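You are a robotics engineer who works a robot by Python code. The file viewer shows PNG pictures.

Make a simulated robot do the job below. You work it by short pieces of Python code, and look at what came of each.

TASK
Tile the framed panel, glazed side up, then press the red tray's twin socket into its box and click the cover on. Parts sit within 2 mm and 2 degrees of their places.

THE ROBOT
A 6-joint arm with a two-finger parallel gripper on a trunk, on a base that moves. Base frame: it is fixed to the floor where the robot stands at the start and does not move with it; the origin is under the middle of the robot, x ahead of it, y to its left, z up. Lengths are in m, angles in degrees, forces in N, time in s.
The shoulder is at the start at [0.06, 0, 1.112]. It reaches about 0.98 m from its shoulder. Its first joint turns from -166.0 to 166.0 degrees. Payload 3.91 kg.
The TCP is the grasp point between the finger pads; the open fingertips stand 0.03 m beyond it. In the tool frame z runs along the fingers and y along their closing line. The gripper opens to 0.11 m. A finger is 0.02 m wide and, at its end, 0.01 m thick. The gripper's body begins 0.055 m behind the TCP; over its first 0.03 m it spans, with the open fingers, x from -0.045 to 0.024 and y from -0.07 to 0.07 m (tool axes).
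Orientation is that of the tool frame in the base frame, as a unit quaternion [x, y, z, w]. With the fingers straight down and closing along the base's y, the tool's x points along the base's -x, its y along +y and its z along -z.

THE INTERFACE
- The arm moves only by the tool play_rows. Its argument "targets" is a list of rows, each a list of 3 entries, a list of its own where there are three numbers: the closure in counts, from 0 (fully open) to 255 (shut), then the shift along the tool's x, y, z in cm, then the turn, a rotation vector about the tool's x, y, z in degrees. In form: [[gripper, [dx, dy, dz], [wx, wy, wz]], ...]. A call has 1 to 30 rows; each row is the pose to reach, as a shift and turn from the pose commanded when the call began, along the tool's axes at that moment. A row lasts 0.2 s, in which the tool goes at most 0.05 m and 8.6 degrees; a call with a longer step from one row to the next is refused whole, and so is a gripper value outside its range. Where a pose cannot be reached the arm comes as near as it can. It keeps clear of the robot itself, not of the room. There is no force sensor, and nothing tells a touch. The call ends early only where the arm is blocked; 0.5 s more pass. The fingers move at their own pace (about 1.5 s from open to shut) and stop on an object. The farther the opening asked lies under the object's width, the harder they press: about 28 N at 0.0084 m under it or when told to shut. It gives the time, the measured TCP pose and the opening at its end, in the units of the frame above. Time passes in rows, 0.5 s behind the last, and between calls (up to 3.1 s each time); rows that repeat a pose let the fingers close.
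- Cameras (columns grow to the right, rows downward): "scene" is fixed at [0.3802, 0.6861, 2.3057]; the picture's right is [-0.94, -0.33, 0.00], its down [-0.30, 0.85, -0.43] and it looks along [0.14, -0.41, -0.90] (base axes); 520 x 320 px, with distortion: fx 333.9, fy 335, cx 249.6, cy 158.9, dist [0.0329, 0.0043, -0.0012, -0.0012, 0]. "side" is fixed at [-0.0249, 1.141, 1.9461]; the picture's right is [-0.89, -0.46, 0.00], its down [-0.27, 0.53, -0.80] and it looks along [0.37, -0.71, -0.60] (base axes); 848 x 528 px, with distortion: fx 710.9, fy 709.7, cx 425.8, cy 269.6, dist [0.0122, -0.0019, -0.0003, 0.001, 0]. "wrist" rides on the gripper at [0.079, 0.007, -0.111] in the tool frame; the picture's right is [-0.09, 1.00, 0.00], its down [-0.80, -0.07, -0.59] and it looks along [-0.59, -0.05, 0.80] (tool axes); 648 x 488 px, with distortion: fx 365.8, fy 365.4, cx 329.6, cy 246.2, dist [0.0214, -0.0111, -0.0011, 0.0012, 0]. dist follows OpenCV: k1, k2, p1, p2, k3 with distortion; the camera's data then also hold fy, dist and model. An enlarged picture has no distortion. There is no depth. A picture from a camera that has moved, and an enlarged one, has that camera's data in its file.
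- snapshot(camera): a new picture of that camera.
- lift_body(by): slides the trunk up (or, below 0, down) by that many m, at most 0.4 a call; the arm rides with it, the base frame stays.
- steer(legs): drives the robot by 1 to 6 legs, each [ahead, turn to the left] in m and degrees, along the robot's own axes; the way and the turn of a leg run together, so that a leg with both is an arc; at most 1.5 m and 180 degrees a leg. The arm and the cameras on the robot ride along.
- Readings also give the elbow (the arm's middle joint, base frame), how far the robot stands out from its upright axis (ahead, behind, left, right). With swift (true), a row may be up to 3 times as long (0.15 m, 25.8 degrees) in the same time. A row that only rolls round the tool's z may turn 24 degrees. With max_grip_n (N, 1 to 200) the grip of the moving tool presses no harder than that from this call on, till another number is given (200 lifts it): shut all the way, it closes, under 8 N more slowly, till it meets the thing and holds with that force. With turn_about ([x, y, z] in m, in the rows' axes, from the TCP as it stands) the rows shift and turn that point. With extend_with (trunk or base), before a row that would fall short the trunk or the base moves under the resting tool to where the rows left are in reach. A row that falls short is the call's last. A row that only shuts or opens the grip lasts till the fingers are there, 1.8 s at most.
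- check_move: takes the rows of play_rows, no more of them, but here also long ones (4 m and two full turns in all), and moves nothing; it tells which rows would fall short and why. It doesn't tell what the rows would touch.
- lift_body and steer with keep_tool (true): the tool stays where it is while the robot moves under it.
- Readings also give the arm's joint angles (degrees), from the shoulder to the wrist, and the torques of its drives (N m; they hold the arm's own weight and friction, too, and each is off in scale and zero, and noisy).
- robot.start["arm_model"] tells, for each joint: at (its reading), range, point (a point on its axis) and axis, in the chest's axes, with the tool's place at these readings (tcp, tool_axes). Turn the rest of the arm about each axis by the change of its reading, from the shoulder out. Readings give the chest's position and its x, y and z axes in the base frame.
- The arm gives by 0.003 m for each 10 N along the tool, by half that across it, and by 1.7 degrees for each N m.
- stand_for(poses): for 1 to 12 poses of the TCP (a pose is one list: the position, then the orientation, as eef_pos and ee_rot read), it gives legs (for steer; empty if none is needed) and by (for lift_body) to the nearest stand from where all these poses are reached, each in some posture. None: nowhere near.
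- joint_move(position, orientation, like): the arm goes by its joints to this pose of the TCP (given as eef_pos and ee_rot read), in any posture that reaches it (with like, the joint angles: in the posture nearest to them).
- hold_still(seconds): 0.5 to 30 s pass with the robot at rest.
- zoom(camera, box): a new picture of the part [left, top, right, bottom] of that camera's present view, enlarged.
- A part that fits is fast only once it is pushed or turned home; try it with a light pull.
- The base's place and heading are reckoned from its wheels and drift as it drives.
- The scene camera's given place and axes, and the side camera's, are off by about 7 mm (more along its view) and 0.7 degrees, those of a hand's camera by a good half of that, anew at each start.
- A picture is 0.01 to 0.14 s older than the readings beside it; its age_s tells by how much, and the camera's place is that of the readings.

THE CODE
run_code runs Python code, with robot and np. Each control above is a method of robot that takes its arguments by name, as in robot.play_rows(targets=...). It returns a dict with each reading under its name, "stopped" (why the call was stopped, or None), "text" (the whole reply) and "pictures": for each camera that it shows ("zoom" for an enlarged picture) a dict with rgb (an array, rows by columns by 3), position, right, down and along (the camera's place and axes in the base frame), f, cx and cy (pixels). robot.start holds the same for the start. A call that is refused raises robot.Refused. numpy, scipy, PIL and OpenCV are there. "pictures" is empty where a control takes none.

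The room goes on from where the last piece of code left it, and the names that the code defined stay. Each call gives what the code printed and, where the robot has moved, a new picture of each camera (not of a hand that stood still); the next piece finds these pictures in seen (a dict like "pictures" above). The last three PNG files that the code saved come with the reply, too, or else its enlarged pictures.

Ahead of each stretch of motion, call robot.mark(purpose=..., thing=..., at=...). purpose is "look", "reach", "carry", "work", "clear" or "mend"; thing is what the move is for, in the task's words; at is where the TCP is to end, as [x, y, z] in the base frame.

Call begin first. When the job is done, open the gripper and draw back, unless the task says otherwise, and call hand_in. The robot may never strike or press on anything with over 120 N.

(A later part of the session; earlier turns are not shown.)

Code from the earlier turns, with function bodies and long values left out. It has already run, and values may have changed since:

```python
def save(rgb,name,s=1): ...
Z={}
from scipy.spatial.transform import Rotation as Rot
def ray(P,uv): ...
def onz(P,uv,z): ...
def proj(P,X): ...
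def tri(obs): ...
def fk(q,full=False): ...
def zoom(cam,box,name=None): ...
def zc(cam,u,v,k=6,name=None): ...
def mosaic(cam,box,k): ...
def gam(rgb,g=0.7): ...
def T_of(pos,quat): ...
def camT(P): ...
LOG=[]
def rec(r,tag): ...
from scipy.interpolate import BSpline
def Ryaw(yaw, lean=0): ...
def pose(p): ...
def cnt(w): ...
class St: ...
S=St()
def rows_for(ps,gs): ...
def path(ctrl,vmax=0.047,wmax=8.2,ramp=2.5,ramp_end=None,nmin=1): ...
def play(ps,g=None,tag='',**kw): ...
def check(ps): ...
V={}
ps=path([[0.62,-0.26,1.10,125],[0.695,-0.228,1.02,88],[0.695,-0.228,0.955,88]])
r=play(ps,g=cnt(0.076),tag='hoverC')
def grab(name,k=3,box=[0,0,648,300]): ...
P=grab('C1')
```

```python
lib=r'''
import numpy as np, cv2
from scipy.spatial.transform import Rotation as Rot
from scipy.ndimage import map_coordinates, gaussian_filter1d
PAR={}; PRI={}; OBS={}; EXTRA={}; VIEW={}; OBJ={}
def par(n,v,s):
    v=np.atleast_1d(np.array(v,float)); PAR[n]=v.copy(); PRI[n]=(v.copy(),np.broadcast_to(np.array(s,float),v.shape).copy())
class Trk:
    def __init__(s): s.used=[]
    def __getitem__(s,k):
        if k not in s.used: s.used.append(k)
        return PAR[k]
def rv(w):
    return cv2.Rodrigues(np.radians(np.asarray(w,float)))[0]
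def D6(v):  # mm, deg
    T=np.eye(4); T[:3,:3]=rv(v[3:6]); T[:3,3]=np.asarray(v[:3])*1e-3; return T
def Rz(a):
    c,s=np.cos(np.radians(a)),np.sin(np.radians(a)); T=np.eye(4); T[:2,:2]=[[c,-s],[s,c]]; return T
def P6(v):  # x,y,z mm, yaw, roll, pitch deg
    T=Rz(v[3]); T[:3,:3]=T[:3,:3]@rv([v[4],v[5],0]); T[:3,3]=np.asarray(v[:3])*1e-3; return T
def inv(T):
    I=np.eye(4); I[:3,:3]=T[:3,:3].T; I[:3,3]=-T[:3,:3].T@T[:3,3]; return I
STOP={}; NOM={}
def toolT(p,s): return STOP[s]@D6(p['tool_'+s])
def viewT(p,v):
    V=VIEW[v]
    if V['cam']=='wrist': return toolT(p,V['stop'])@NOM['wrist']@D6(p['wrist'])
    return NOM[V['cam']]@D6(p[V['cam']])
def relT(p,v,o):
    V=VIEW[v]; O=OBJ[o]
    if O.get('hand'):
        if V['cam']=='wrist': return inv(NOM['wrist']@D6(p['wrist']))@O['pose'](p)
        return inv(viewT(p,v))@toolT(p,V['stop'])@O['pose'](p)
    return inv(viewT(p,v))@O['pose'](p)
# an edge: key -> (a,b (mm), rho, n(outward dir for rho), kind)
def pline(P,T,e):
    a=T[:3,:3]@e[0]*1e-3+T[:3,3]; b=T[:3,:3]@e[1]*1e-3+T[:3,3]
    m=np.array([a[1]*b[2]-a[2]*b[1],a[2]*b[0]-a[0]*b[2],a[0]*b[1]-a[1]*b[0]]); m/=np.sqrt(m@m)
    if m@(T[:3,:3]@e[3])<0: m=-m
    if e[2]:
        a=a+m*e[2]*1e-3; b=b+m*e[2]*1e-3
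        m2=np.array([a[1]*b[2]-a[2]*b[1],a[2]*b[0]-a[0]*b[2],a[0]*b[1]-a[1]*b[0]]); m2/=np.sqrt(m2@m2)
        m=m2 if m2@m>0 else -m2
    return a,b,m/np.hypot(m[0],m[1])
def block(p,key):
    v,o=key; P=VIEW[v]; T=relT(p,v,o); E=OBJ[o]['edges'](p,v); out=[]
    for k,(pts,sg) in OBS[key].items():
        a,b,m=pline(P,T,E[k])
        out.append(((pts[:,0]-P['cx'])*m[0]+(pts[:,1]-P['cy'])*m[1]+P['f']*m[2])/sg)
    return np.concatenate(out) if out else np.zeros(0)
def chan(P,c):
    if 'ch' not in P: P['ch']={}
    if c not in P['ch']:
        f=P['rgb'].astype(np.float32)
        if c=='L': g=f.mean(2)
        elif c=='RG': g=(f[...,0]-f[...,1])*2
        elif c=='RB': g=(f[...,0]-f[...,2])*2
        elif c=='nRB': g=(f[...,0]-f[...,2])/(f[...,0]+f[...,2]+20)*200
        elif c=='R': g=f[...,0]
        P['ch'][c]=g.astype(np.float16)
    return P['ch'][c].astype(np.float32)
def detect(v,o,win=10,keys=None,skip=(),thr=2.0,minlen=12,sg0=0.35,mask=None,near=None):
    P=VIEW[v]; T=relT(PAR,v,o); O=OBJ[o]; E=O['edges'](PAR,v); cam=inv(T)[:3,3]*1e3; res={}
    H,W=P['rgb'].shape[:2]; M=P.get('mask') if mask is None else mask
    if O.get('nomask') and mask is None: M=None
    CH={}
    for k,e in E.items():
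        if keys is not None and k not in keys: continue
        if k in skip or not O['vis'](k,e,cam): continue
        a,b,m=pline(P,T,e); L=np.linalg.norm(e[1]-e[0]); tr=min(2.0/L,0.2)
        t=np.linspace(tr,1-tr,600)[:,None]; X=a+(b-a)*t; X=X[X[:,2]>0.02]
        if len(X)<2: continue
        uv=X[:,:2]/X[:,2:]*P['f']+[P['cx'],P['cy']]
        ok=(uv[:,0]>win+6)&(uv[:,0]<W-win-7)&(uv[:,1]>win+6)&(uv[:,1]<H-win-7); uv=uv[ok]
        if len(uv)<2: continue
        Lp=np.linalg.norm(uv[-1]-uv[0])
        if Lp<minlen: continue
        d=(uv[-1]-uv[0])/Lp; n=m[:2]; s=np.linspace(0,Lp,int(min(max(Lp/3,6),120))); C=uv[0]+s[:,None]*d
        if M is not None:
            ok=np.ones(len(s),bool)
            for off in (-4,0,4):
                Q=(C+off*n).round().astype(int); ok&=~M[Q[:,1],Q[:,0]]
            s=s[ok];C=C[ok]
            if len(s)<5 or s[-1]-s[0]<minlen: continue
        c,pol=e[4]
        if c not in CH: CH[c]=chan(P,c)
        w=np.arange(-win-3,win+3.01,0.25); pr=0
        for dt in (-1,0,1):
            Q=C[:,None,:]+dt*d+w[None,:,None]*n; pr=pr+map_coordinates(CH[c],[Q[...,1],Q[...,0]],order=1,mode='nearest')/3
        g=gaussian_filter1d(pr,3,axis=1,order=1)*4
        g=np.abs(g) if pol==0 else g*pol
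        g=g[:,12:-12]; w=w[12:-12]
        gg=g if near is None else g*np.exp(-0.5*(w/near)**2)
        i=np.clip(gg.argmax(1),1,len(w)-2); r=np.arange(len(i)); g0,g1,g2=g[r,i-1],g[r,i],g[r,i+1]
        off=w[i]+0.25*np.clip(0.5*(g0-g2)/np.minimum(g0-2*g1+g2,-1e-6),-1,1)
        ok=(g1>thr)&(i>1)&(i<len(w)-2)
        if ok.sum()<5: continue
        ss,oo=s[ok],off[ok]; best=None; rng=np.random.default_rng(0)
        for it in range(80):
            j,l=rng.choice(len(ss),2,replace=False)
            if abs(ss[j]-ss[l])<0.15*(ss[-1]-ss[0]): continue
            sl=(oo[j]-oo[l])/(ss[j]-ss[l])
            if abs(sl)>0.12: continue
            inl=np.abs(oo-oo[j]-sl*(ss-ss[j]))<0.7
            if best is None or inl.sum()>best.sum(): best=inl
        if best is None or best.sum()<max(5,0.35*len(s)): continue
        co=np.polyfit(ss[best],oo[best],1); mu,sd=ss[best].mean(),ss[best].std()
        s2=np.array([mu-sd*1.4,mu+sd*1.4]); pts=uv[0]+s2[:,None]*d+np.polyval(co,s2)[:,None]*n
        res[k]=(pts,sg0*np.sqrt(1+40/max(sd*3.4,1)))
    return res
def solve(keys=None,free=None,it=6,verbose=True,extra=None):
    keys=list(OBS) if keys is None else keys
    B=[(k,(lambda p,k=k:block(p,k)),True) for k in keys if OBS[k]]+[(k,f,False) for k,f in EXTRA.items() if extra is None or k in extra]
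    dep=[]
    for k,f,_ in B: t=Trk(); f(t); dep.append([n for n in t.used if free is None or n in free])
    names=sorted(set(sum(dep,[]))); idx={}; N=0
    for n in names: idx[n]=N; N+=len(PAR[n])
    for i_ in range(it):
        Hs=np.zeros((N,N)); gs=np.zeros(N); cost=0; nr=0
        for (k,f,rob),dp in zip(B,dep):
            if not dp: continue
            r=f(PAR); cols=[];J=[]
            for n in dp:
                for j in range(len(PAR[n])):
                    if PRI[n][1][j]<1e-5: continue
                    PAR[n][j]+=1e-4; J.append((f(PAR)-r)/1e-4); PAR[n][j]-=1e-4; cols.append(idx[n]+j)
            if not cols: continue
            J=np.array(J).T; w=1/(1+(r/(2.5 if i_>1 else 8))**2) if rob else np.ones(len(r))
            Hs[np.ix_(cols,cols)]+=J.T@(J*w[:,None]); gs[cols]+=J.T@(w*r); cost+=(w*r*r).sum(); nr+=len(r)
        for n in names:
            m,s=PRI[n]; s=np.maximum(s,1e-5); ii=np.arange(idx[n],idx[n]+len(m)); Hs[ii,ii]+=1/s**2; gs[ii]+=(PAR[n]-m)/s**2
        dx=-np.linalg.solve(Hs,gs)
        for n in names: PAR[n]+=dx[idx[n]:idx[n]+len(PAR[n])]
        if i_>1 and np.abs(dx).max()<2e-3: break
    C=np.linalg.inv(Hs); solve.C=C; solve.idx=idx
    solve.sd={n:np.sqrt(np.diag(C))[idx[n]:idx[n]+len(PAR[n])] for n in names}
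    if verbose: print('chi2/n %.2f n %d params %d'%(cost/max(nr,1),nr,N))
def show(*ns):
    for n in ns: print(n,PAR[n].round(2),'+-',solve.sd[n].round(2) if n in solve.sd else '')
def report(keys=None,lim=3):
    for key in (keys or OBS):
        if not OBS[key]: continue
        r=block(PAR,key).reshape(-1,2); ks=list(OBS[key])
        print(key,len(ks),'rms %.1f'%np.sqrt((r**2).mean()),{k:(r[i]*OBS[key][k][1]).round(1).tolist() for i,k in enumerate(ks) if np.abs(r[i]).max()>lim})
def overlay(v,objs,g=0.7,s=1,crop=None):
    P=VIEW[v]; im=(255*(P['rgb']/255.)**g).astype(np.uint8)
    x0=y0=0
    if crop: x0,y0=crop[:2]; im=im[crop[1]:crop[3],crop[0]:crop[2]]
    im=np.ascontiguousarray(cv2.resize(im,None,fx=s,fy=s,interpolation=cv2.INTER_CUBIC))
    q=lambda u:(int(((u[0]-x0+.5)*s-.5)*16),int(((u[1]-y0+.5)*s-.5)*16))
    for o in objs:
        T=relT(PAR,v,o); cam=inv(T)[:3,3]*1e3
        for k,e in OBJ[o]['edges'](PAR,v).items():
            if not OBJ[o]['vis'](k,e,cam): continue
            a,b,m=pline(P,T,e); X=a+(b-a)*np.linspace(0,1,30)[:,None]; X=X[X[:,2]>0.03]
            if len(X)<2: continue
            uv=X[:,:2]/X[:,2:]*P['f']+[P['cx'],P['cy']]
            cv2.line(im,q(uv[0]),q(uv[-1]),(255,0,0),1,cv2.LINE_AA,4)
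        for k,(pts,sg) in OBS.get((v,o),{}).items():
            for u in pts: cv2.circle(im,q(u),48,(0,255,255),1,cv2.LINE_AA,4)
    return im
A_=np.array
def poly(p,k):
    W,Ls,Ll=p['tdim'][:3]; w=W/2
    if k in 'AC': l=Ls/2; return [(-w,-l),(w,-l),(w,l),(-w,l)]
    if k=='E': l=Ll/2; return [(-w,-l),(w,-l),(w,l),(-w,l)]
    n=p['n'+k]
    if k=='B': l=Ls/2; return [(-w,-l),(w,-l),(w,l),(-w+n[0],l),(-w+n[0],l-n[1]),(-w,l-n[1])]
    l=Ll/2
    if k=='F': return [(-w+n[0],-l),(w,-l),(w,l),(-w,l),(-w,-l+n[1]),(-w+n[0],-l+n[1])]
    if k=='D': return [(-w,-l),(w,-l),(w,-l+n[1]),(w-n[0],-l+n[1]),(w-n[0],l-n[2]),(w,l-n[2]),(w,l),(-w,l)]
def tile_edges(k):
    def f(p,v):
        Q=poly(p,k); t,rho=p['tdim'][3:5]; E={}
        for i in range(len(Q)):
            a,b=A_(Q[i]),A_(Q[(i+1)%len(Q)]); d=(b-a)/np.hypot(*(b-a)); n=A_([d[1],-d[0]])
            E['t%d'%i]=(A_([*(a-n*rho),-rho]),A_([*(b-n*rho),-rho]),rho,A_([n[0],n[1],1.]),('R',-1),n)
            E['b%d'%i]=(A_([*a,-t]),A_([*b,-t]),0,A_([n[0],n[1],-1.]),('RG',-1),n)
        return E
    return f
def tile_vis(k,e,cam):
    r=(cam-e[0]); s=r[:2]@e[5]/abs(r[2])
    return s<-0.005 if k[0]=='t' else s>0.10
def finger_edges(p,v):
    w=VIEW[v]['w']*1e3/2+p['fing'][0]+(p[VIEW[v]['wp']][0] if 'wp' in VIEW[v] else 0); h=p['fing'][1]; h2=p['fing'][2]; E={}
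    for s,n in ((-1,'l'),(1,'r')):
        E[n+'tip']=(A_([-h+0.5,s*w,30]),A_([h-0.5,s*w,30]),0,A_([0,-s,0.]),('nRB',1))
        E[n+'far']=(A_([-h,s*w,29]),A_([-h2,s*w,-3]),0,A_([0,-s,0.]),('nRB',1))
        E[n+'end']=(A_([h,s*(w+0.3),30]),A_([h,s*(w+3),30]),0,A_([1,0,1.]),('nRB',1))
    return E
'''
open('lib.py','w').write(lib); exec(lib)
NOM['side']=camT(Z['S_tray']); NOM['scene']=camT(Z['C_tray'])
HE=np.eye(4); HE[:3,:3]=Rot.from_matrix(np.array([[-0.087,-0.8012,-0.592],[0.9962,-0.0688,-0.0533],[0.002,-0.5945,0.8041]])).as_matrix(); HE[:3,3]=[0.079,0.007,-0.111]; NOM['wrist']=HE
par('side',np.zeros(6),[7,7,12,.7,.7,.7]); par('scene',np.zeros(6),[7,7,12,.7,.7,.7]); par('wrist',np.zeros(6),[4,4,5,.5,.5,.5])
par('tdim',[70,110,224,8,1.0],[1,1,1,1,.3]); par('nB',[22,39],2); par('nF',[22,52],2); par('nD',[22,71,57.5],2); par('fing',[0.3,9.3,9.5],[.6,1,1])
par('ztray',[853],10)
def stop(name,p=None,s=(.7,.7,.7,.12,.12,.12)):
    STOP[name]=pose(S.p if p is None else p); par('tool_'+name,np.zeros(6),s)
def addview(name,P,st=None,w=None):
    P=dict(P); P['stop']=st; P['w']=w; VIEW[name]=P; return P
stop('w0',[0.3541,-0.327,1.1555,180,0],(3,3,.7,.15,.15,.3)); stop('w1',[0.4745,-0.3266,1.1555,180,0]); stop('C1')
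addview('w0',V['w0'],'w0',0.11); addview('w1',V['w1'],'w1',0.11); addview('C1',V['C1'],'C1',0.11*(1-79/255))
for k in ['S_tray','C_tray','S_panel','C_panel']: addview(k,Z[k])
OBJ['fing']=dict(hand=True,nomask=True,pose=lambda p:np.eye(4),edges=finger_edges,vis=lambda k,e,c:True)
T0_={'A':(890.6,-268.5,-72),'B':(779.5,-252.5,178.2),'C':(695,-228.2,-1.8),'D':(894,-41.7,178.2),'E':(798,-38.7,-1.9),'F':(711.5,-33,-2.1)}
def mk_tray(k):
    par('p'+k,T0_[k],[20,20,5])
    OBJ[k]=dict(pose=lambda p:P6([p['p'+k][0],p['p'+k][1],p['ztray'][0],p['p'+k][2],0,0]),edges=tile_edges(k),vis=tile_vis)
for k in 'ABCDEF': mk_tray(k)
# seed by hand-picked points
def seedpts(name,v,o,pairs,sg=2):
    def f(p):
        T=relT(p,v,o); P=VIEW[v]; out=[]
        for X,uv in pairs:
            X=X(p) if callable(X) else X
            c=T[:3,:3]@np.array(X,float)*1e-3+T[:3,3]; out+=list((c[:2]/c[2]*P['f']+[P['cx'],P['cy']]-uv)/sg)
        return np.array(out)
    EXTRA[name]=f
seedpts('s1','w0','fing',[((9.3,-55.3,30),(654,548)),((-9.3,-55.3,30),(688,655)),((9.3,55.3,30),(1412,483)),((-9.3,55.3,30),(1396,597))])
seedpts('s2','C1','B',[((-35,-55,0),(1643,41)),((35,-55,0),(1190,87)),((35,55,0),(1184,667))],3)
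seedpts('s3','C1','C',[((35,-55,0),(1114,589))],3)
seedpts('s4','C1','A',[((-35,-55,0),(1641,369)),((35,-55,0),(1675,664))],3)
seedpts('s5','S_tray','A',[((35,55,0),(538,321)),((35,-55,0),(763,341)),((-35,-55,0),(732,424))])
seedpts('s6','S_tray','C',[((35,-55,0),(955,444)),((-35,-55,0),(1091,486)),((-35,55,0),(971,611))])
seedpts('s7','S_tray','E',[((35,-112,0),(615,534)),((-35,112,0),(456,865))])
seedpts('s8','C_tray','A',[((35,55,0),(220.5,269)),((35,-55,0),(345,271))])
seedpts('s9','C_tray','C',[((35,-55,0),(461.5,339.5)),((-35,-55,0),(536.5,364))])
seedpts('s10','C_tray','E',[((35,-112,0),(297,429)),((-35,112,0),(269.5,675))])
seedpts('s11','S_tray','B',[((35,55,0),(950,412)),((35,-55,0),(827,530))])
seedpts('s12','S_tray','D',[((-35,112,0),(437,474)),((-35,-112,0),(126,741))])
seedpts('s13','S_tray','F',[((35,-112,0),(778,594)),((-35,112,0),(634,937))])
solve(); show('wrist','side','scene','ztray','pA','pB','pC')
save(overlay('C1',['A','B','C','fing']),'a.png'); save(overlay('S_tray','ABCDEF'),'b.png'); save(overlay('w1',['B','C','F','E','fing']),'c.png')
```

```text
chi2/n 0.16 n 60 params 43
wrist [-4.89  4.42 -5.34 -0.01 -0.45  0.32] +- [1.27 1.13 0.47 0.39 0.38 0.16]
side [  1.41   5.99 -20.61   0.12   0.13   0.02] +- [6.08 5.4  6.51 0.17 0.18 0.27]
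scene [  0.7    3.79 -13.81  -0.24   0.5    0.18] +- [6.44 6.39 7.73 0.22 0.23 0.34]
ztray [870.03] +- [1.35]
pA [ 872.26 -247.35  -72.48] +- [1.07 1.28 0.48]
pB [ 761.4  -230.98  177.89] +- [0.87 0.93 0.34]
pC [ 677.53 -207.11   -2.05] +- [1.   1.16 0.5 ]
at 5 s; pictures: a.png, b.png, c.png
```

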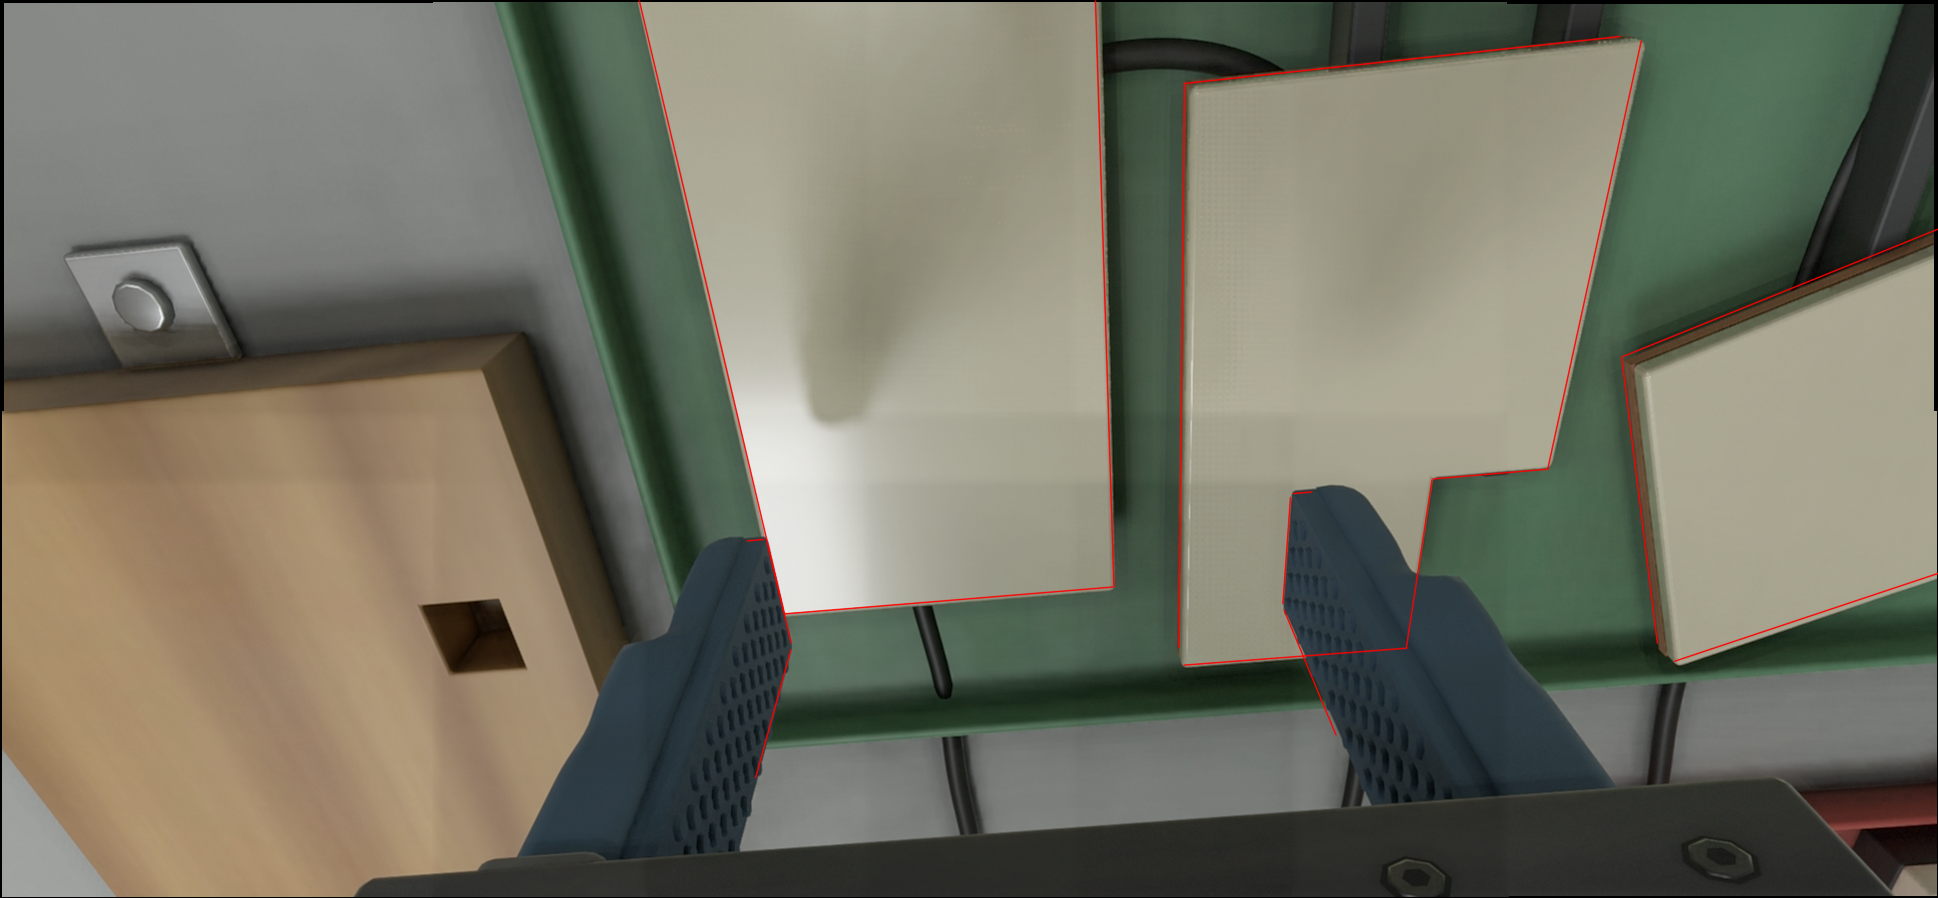

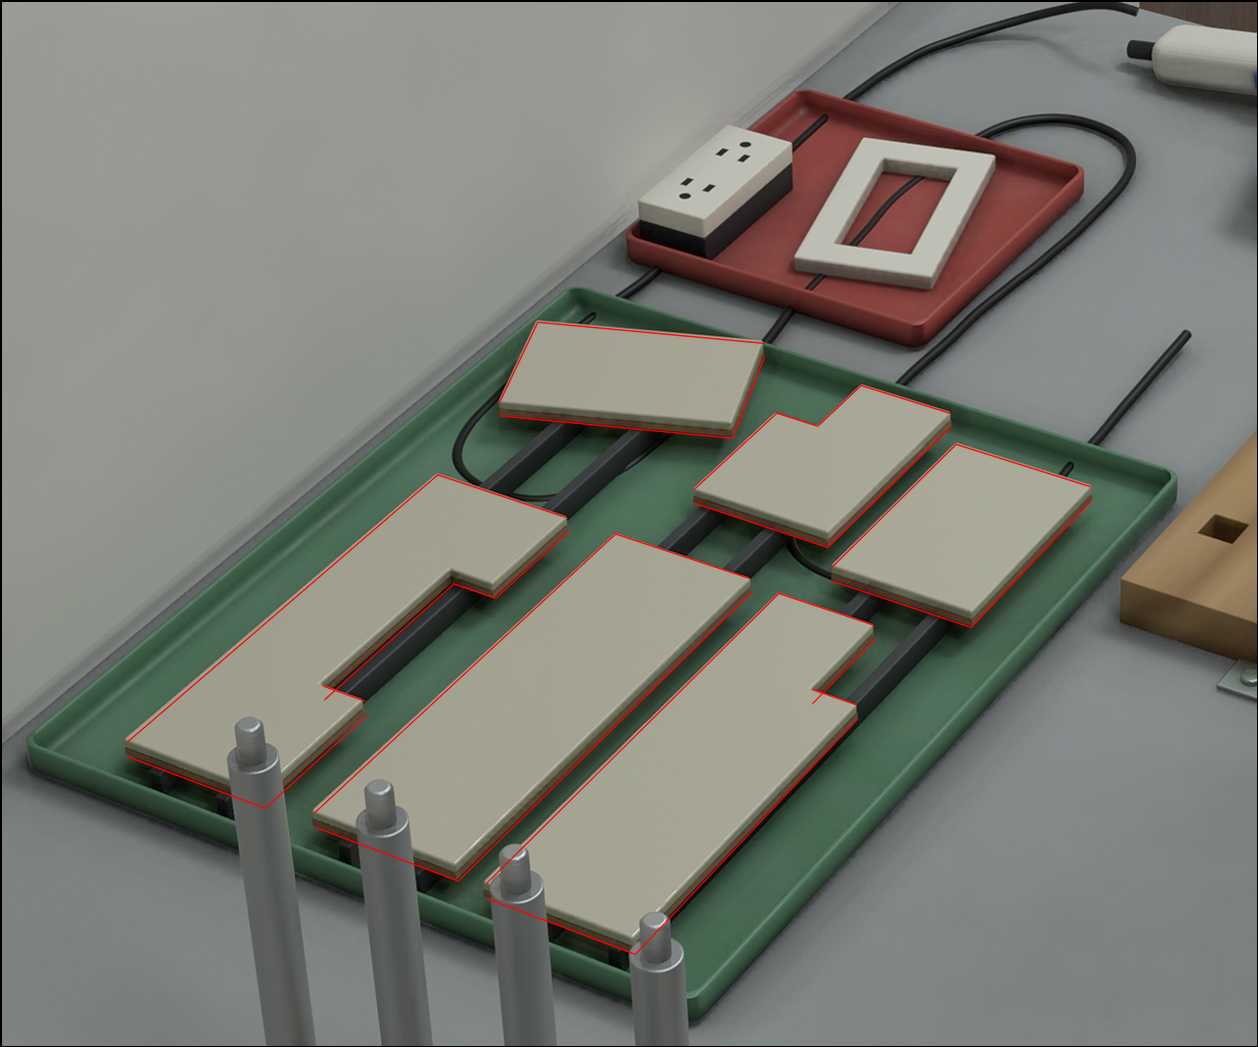

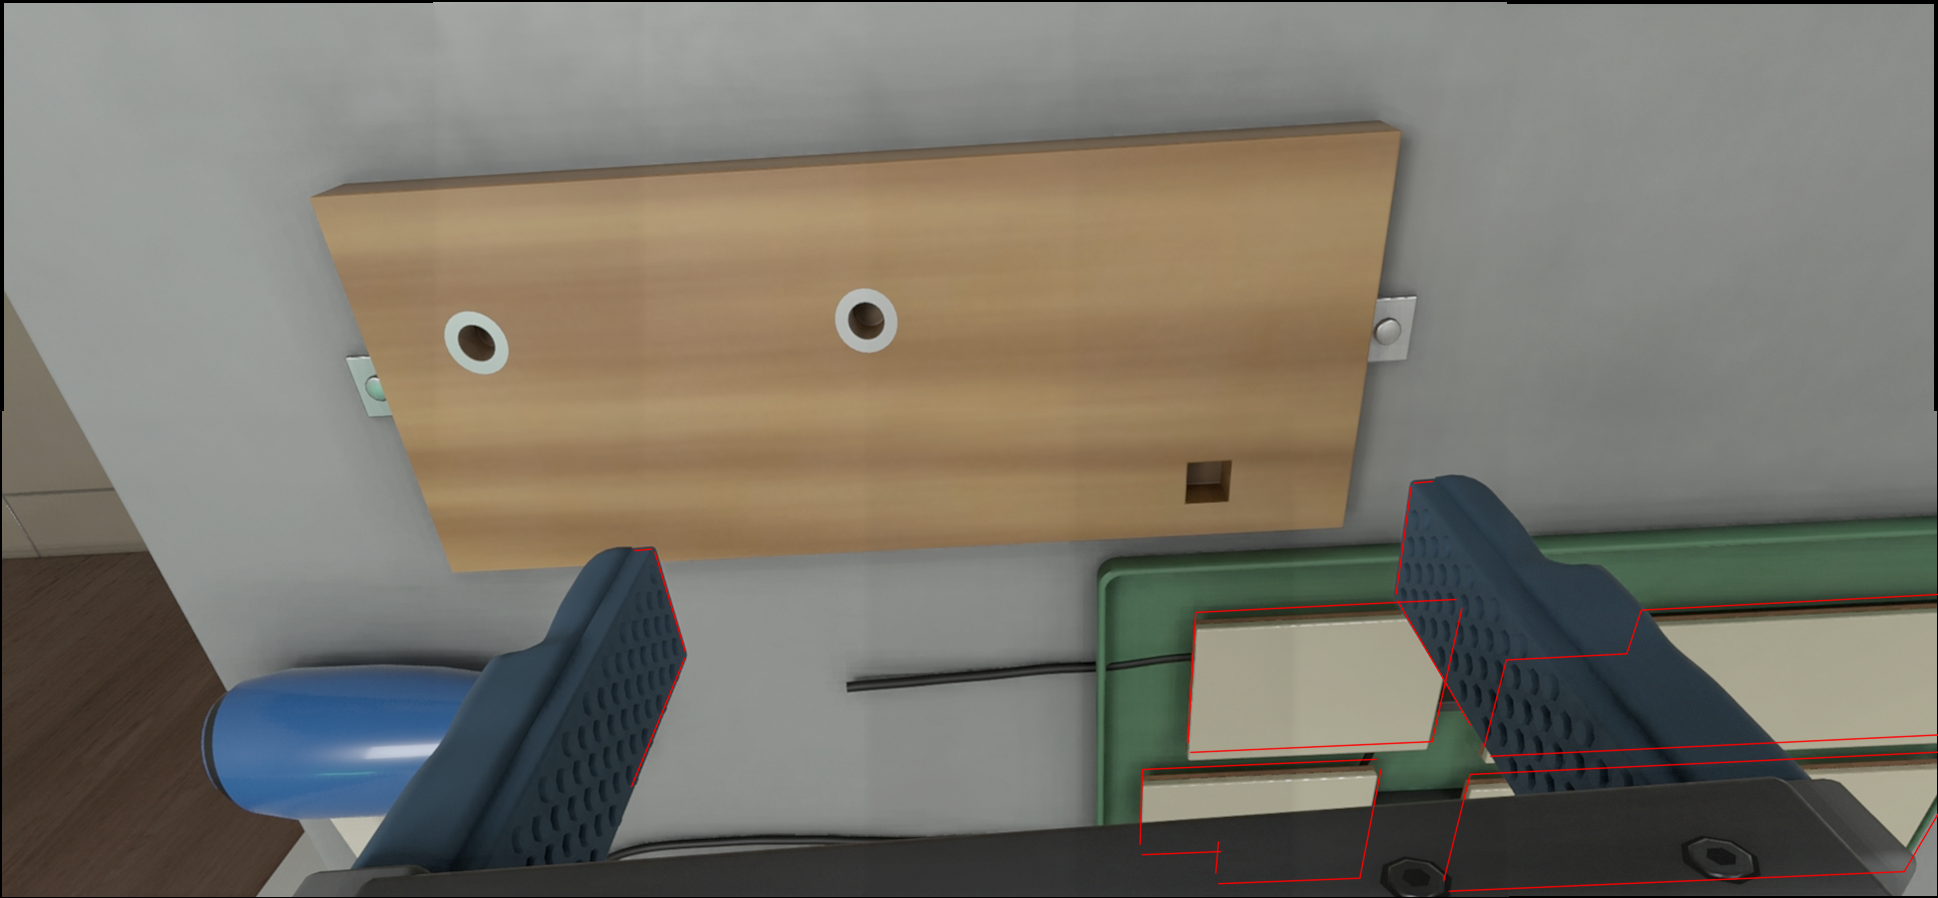

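```python
def handmask(v):
    P=VIEW[v]; f=cv2.GaussianBlur(P['rgb'],(0,0),1.5).astype(np.float32); H,W=f.shape[:2]
    m=((f[...,2]-f[...,0])/(f[...,2]+f[...,0]+10)>0.2).astype(np.uint8)
    m=cv2.morphologyEx(m,cv2.MORPH_CLOSE,np.ones((9,9),np.uint8))
    R0=VIEW['C1']; cv=lambda u:((u[0]-R0['cx'])/R0['f']*P['f']+P['cx'],(u[1]-R0['cy'])/R0['f']*P['f']+P['cy'])
    pg=[(240,930),(305,868),(480,852),(1780,770),(1850,775),(1960,880),(1960,1500),(240,1500)]
    cv2.fillPoly(m,[np.array([cv(u) for u in pg]).astype(np.int32)],1)
    m[(P['rgb'].sum(2)==0)]=1
    P['mask']=cv2.dilate(m,np.ones((9,9),np.uint8))>0
for v in ['w0','w1','C1']: handmask(v)
for v in ['w0','w1','C1']: OBS[(v,'fing')]=detect(v,'fing',win=5,minlen=8)
for v,os_,w in [('C1','ABC',9),('w1','BCEF',14),('S_tray','ABCDEF',6),('C_tray','ABCDEF',4)]:
    for o in os_: OBS[(v,o)]=detect(v,o,win=w)
EXTRA.clear(); solve(it=8)
for v,os_,w in [('C1','ABC',4),('w1','BCEF',4),('S_tray','ABCDEF',3),('C_tray','ABCDEF',3)]:
    for o in os_: OBS[(v,o)]=detect(v,o,win=w)
solve(it=8); report(); show('wrist','side','scene','ztray','tdim','nB','nD','nF','fing','pA','pB','pC','tool_C1','tool_w1')
save(overlay('C1',['A','B','C','fing']),'a.png'); save(overlay('w1',['B','C','F','E','fing'],crop=[500,400,1938,898]),'c.png')
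```

```text
chi2/n 0.18 n 206 params 64
chi2/n 0.17 n 206 params 64
('w0', 'fing') 6 rms 0.4 {}
('w1', 'fing') 6 rms 0.9 {}
('C1', 'fing') 6 rms 1.7 {'rfar': [2.3, -0.2]}
('C1', 'A') 3 rms 0.3 {}
('C1', 'B') 6 rms 0.3 {}
('C1', 'C') 3 rms 0.5 {}
('w1', 'B') 2 rms 0.6 {}
('w1', 'C') 4 rms 0.3 {}
('w1', 'E') 2 rms 0.2 {}
('w1', 'F') 2 rms 0.5 {}
('S_tray', 'A') 4 rms 0.3 {}
('S_tray', 'B') 6 rms 0.2 {}
('S_tray', 'C') 4 rms 0.3 {}
('S_tray', 'D') 8 rms 0.3 {}
('S_tray', 'E') 4 rms 0.2 {}
('S_tray', 'F') 6 rms 0.2 {}
('C_tray', 'A') 3 rms 0.3 {}
('C_tray', 'B') 6 rms 0.3 {}
('C_tray', 'C') 4 rms 0.3 {}
('C_tray', 'D') 8 rms 0.3 {}
('C_tray', 'E') 4 rms 0.3 {}
('C_tray', 'F') 6 rms 0.3 {}
wrist [-6.92  5.57 -7.37  0.24  0.14  0.45] +- [0.2  0.32 0.3  0.11 0.06 0.02]
side [  1.88   1.66 -12.05   0.05   0.07   0.14] +- [2.9  1.72 3.74 0.05 0.09 0.06]
scene [ 5.08  2.05 -6.62 -0.25  0.29  0.4 ] +- [3.75 3.46 3.48 0.12 0.13 0.09]
ztray [874.17] +- [0.88]
tdim [ 70.41 109.65 222.28   7.87   0.94] +- [0.17 0.24 0.46 0.19 0.29]
nB [22.36 39.41] +- [0.09 0.12]
nD [22.35 70.31 58.2 ] +- [0.16 0.28 0.28]
nF [22.35 51.5 ] +- [0.19 0.25]
fing [0.92 9.59 9.7 ] +- [0.09 0.04 0.09]
pA [ 872.36 -245.63  -72.34] +- [0.85 0.67 0.11]
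pB [ 761.53 -228.77  177.84] +- [0.69 0.58 0.1 ]
pC [ 678.19 -205.24   -2.2 ] +- [0.6  0.55 0.1 ]
tool_C1 [-0.18  0.44  0.32  0.11  0.06  0.03] +- [0.57 0.61 0.61 0.08 0.1  0.08]
tool_w1 [ 0.21 -0.   -0.2  -0.05 -0.02 -0.  ] +- [0.61 0.58 0.62 0.07 0.1  0.08]
at 5 s; pictures: a.png, c.png
```

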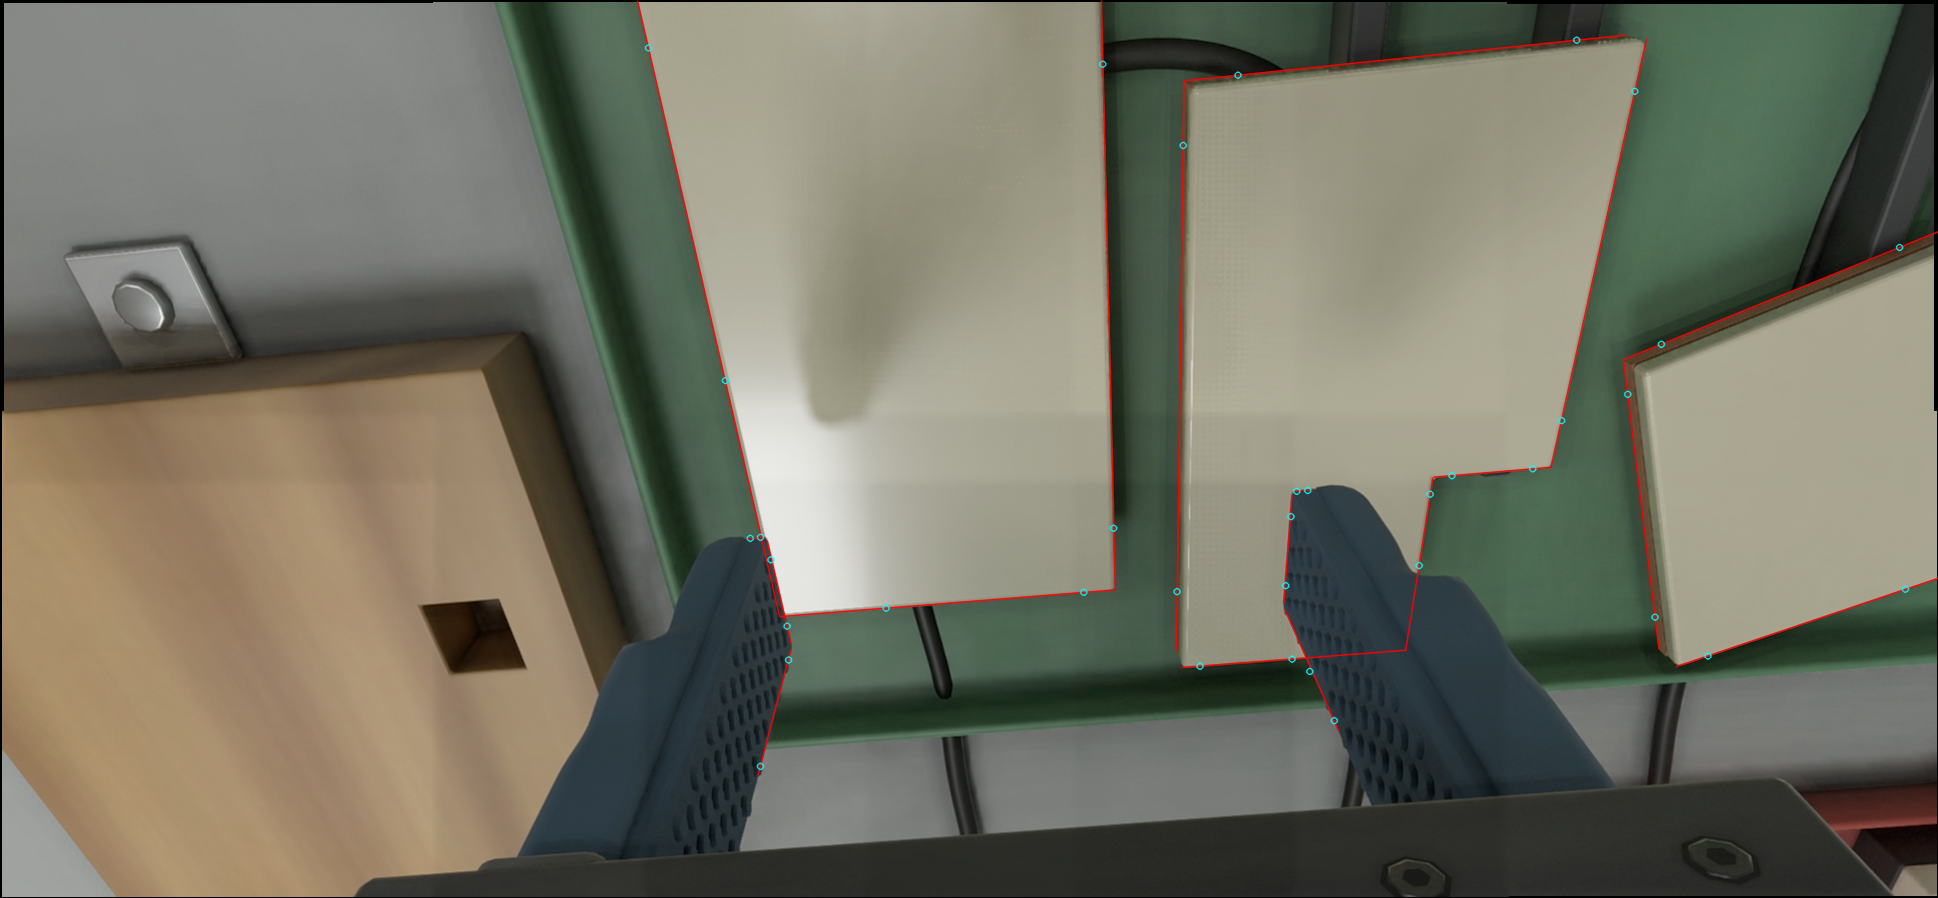

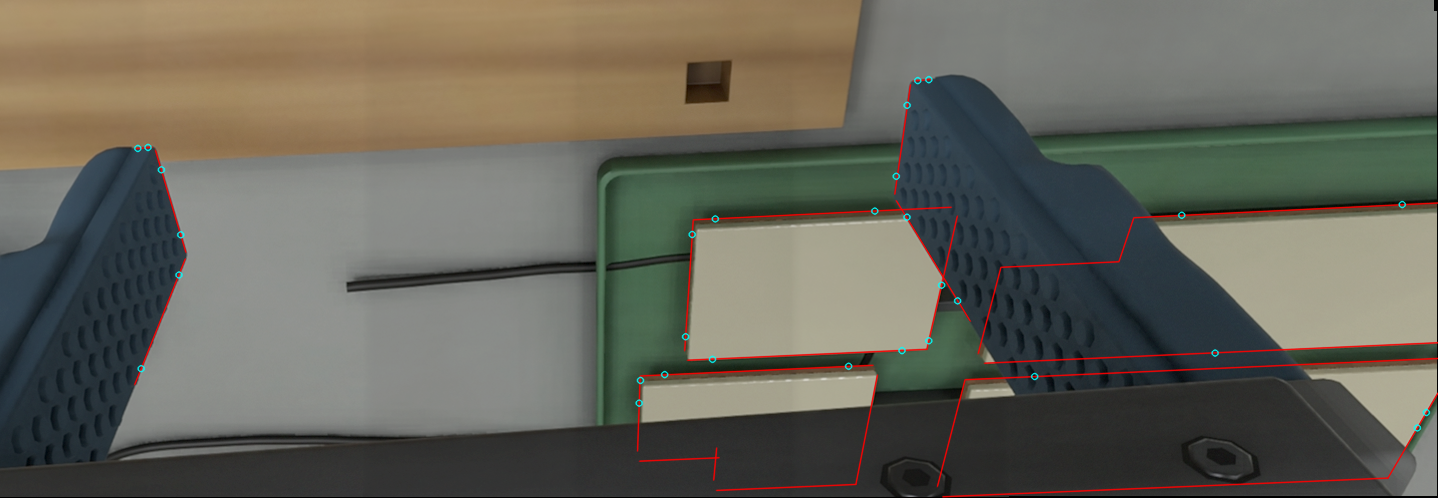

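```python
def wid(g): return 0.11*(1-g/255)
pC=PAR['pC']; tgt=[pC[0]/1e3,pC[1]/1e3,0.909,90+pC[2]]
ps=path([[tgt[0],tgt[1],0.93,tgt[3]],tgt],vmax=0.025,ramp=1.5,ramp_end=2.5)
r=play(ps,g=83,tag='C2')
def look(name,w=None,k=3,box=[0,0,648,300]):
    P=grab(name,k,box); stop(name); addview(name,P,name,wid(S.g) if w is None else w); handmask(name); return VIEW[name]
look('C2')
OBS[('C2','fing')]=detect('C2','fing',win=5,minlen=8)
for o in 'BC': OBS[('C2',o)]=detect('C2',o,win=14)
solve(it=8)
for o in 'BC': OBS[('C2',o)]=detect('C2',o,win=4)
solve(it=8); report([k for k in OBS if k[0]=='C2']); show('wrist','ztray','tdim','fing','pC','tool_C1','tool_C2')
def inhand(st,o):
    T=inv(toolT(PAR,st))@OBJ[o]['pose'](PAR); return T
print(inhand('C2','C'))
save(overlay('C2',['B','C','fing']),'a.png')
```

```text
C2 rows 5 t 6.1 stopped None cmd [ 0.6782 -0.2052  0.909  87.8     0.    ] err mm [-2.1 -0.7 -0.2] rot(tool) [ 0.16 -0.   -0.26] w 0.0743 q [22.5, 40.7, 0.0, 103.3, 0.0, 36.2, 69.5] chest [0.121, 0.0003, 1.1121]
chi2/n 0.21 n 234 params 70
chi2/n 0.21 n 234 params 70
('C2', 'fing') 6 rms 0.8 {}
('C2', 'B') 5 rms 0.3 {}
('C2', 'C') 3 rms 0.3 {}
wrist [-6.85  5.52 -6.77  0.24  0.13  0.45] +- [0.17 0.26 0.24 0.09 0.06 0.02]
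ztray [873.51] +- [0.68]
tdim [ 70.38 109.61 222.2    7.92   0.99] +- [0.15 0.22 0.43 0.19 0.28]
fing [0.71 9.56 9.65] +- [0.07 0.04 0.08]
pC [ 678.46 -205.69   -2.26] +- [0.46 0.44 0.08]
tool_C1 [-0.38  0.69  0.56  0.1   0.06  0.07] +- [0.45 0.47 0.46 0.07 0.09 0.07]
tool_C2 [ 0.4  -0.24 -0.35  0.14 -0.01 -0.08] +- [0.45 0.46 0.47 0.07 0.09 0.07]
[[-0.0024  1.     -0.0002 -0.0008]
 [ 1.      0.0024 -0.0025  0.0006]
 [-0.0025 -0.0002 -1.      0.0358]
 [ 0.      0.      0.      1.    ]]
at 6 s; pictures: scene, wrist, side, a.png
```

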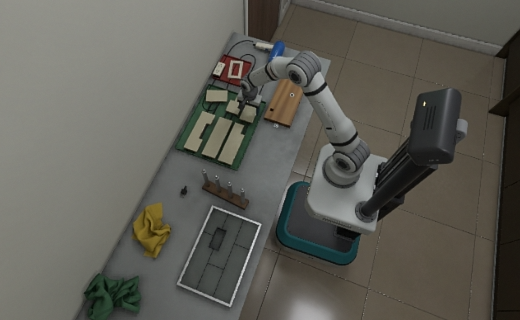

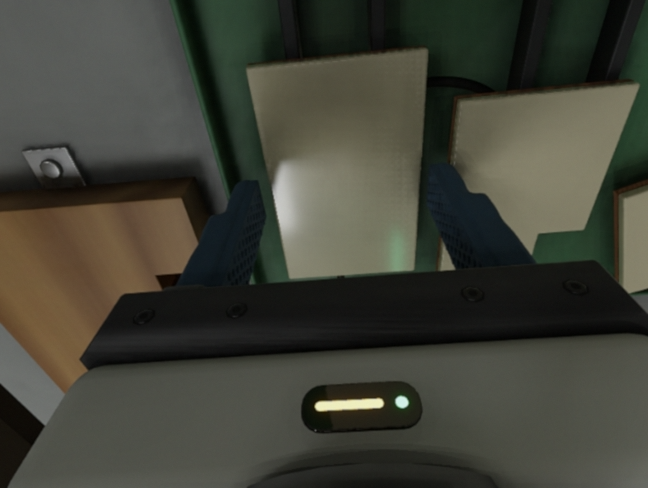

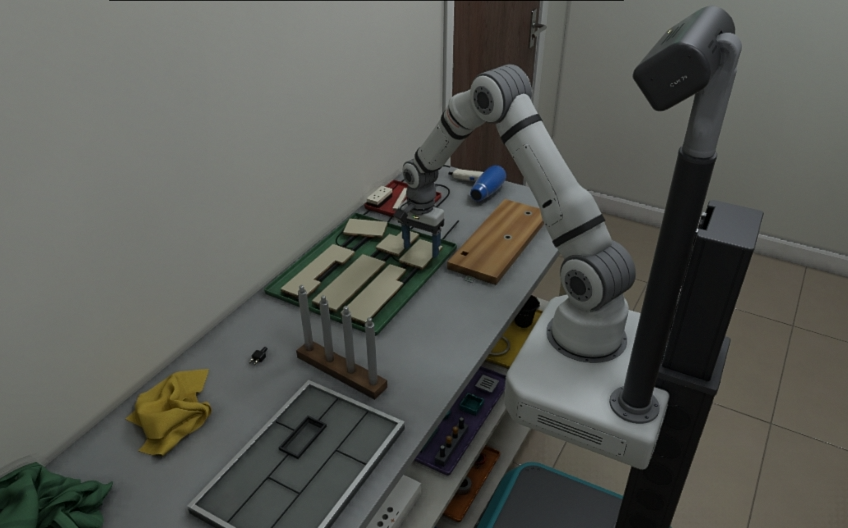

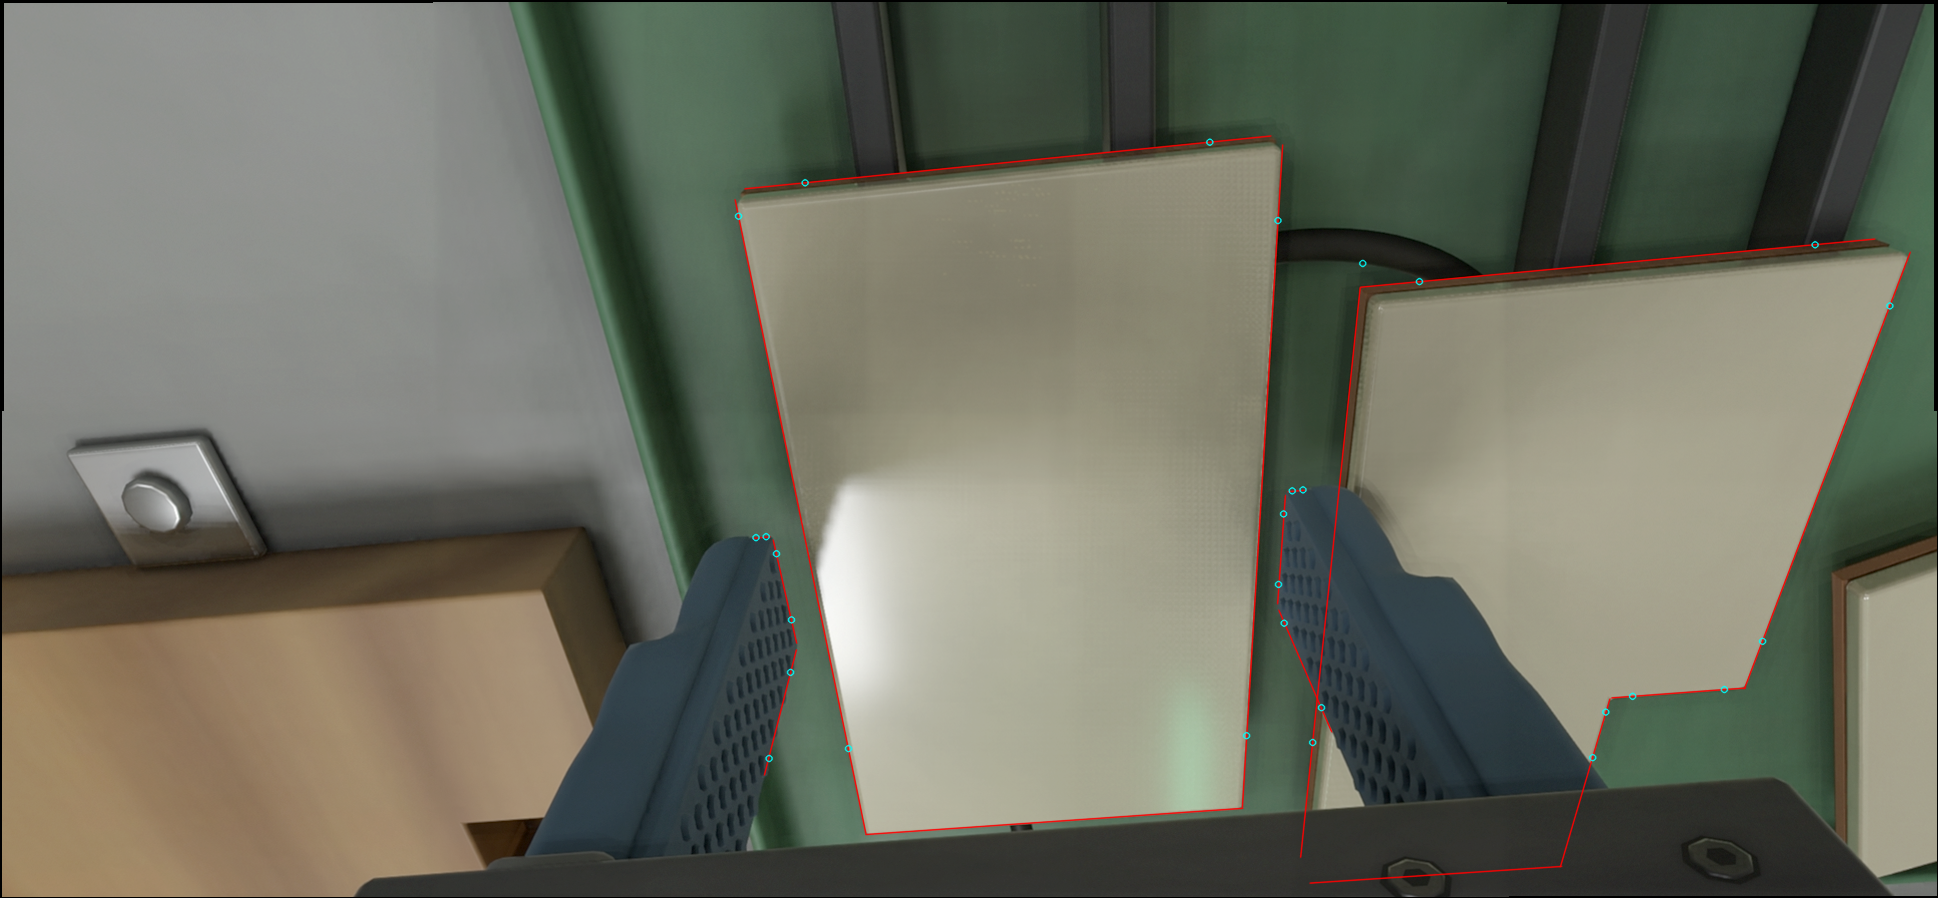

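```python
lib2=r'''
def rect_edges(E,name,x0,x1,y0,y1,z,sign,ch,nz=0):
    Q=[(x0,y0),(x1,y0),(x1,y1),(x0,y1)]
    for i in range(4):
        a,b=A_(Q[i],float),A_(Q[(i+1)%4],float); d=(b-a)/np.hypot(*(b-a)); n=A_([d[1],-d[0]])*sign
        E[name+str(i)]=(A_([*a,z]),A_([*b,z]),0,A_([n[0],n[1],nz]),ch,n)
def panel_edges(p,v):
    Wi,Li,fw,fh,rw,rh,cp,ry=p['pan']; bx,by,bw,bl,bt,bh=p['box']; E={}
    rect_edges(E,'fi',-Wi/2,Wi/2,-Li/2,Li/2,fh,-1,('L',-1),1)
    rect_edges(E,'fb',-Wi/2,Wi/2,-Li/2,Li/2,0,-1,('L',0),-1)
    rect_edges(E,'fo',-Wi/2-fw,Wi/2+fw,-Li/2-fw,Li/2+fw,fh,1,('L',-1),1)
    R={'a':(-cp-rw/2,-cp+rw/2,-Li/2+6,Li/2-6,(1,3)),'b':(cp-rw/2,cp+rw/2,-Li/2+6,by-bl/2-6,(1,3)),'c':(cp-rw/2,cp+rw/2,by+bl/2+6,Li/2-6,(1,3)),
       'd':(-Wi/2+6,-cp-4,-ry-rw/2,-ry+rw/2,(0,2)),'e':(-cp+4,cp-4,ry-rw/2,ry+rw/2,(0,2)),'f':(bx+bw/2+6,Wi/2-6,-ry-rw/2,-ry+rw/2,(0,2))}
    for k,(x0,x1,y0,y1,ii) in R.items():
        T={}; rect_edges(T,'rt'+k,x0,x1,y0,y1,rh,1,('L',1),1); rect_edges(T,'rb'+k,x0,x1,y0,y1,0,1,('L',1),-1)
        for kk in T:
            if int(kk[-1]) in ii: E[kk]=T[kk]
    rect_edges(E,'xt',bx-bw/2,bx+bw/2,by-bl/2,by+bl/2,bh,1,('L',1),1)
    rect_edges(E,'xb',bx-bw/2,bx+bw/2,by-bl/2,by+bl/2,0,1,('L',1),-1)
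    rect_edges(E,'xu',bx-bw/2,bx+bw/2,by-bl/2,by+bl/2,bh,1,('L',-1),1)
    rect_edges(E,'xi',bx-bw/2+bt,bx+bw/2-bt,by-bl/2+bt,by+bl/2-bt,bh,-1,('L',1),1)
    rect_edges(E,'xj',bx-bw/2+bt,bx+bw/2-bt,by-bl/2+bt,by+bl/2-bt,bh,-1,('L',-1),1)
    return E
def panel_vis(k,e,cam):
    r=(cam-e[0]); s=r[:2]@e[5]/abs(r[2]); t=k[:2]
    if t in ('fi','fo'): return True
    if t in ('rt','xt'): return s<-0.01
    if t=='xi': return s<-0.01
    if t in ('rb','xb'): return s>0.01
    if t in ('xu','xj'): return s>0.25
    return False
'''
open('lib2.py','w').write(lib2); exec(lib2)
par('pan',[220.5,336,9,8,2,3.5,37,56],[3,3,2,1.5,.7,1.5,1.5,2]); par('box',[37,-47,46,91,3.2,8],[3,5,2,2,1,1.5]); par('pP',[565,495,866,-2.1,0,0],[30,30,30,3,0.03,0.03])
OBJ['P']=dict(pose=lambda p:P6(p['pP']),edges=panel_edges,vis=panel_vis)
fo=lambda sx,sy:(lambda p:(sx*(p['pan'][0]/2+p['pan'][2]),sy*(p['pan'][1]/2+p['pan'][2]),p['pan'][3]))
bo=lambda sx,sy:(lambda p:(p['box'][0]+sx*p['box'][2]/2,p['box'][1]+sy*p['box'][3]/2,p['box'][5]))
seedpts('s1','S_panel','P',[(fo(1,-1),(771,59)),(fo(-1,-1),(1345,311)),(fo(1,1),(46,813)),(bo(1,-1),(765,272)),(bo(-1,-1),(877,324)),(bo(-1,1),(707,519)),(bo(1,1),(592,462)),(lambda p:(-p['pan'][6],-p['pan'][7],p['pan'][5]),(936,476)),(lambda p:(p['pan'][6],p['pan'][7],p['pan'][5]),(530,637))])
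seedpts('s2','C_panel','P',[(fo(1,-1),(253,242)),(fo(-1,-1),(549,354)),(fo(1,1),(41,711)),(fo(-1,1),(365,849))])
solve(it=5); EXTRA.clear()
for w in (4,2.5):
    for v in ['S_panel','C_panel']: OBS[(v,'P')]=detect(v,'P',win=w,thr=1.2)
    solve(it=6)
report([k for k in OBS if k[1]=='P']); show('pP','pan','box','tdim','side','scene')
save(overlay('S_panel',['P']),'a.png')
print('pegs',[tri([(dict(VIEW[v],position=viewT(PAR,v)[:3,3],right=viewT(PAR,v)[:3,0],down=viewT(PAR,v)[:3,1],along=viewT(PAR,v)[:3,2]),u) for v,u in (('S_tray',a),('C_panel',b))]) for a,b in [((249,722),(199,32)),((654,918),(432,145))]])
```

```text
chi2/n 0.20 n 260 params 90
chi2/n 0.34 n 340 params 90
chi2/n 0.28 n 340 params 90
('S_panel', 'P') 30 rms 0.5 {}
('C_panel', 'P') 23 rms 1.4 {'rtd0': [-2.1, -2.0], 'rtf0': [-1.7, -2.0]}
pP [567.34 492.94 862.11  -2.23   0.    -0.  ] +- [1.07 1.39 0.79 0.08 0.03 0.03]
pan [218.51 336.07   8.86   7.1    2.49   2.6   36.74  56.3 ] +- [0.45 0.65 0.06 0.16 0.15 0.27 0.08 0.11]
box [ 36.41 -50.04  46.09  92.4    3.38   7.6 ] +- [0.14 0.15 0.15 0.21 0.07 0.15]
tdim [ 70.39 109.62 222.21   7.92   0.99] +- [0.15 0.21 0.41 0.18 0.28]
side [  0.74   1.91 -10.86   0.05   0.1    0.18] +- [2.46 1.21 3.24 0.03 0.07 0.05]
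scene [ 4.87  1.53 -5.43 -0.26  0.29  0.45] +- [3.24 2.18 2.87 0.07 0.11 0.08]
pegs [(array([0.7297, 0.2315, 1.0477]), [0.0001, 0.0001]), (array([0.5516, 0.2571, 1.047 ]), [0.0, 0.0])]
at 6 s; pictures: a.png
```

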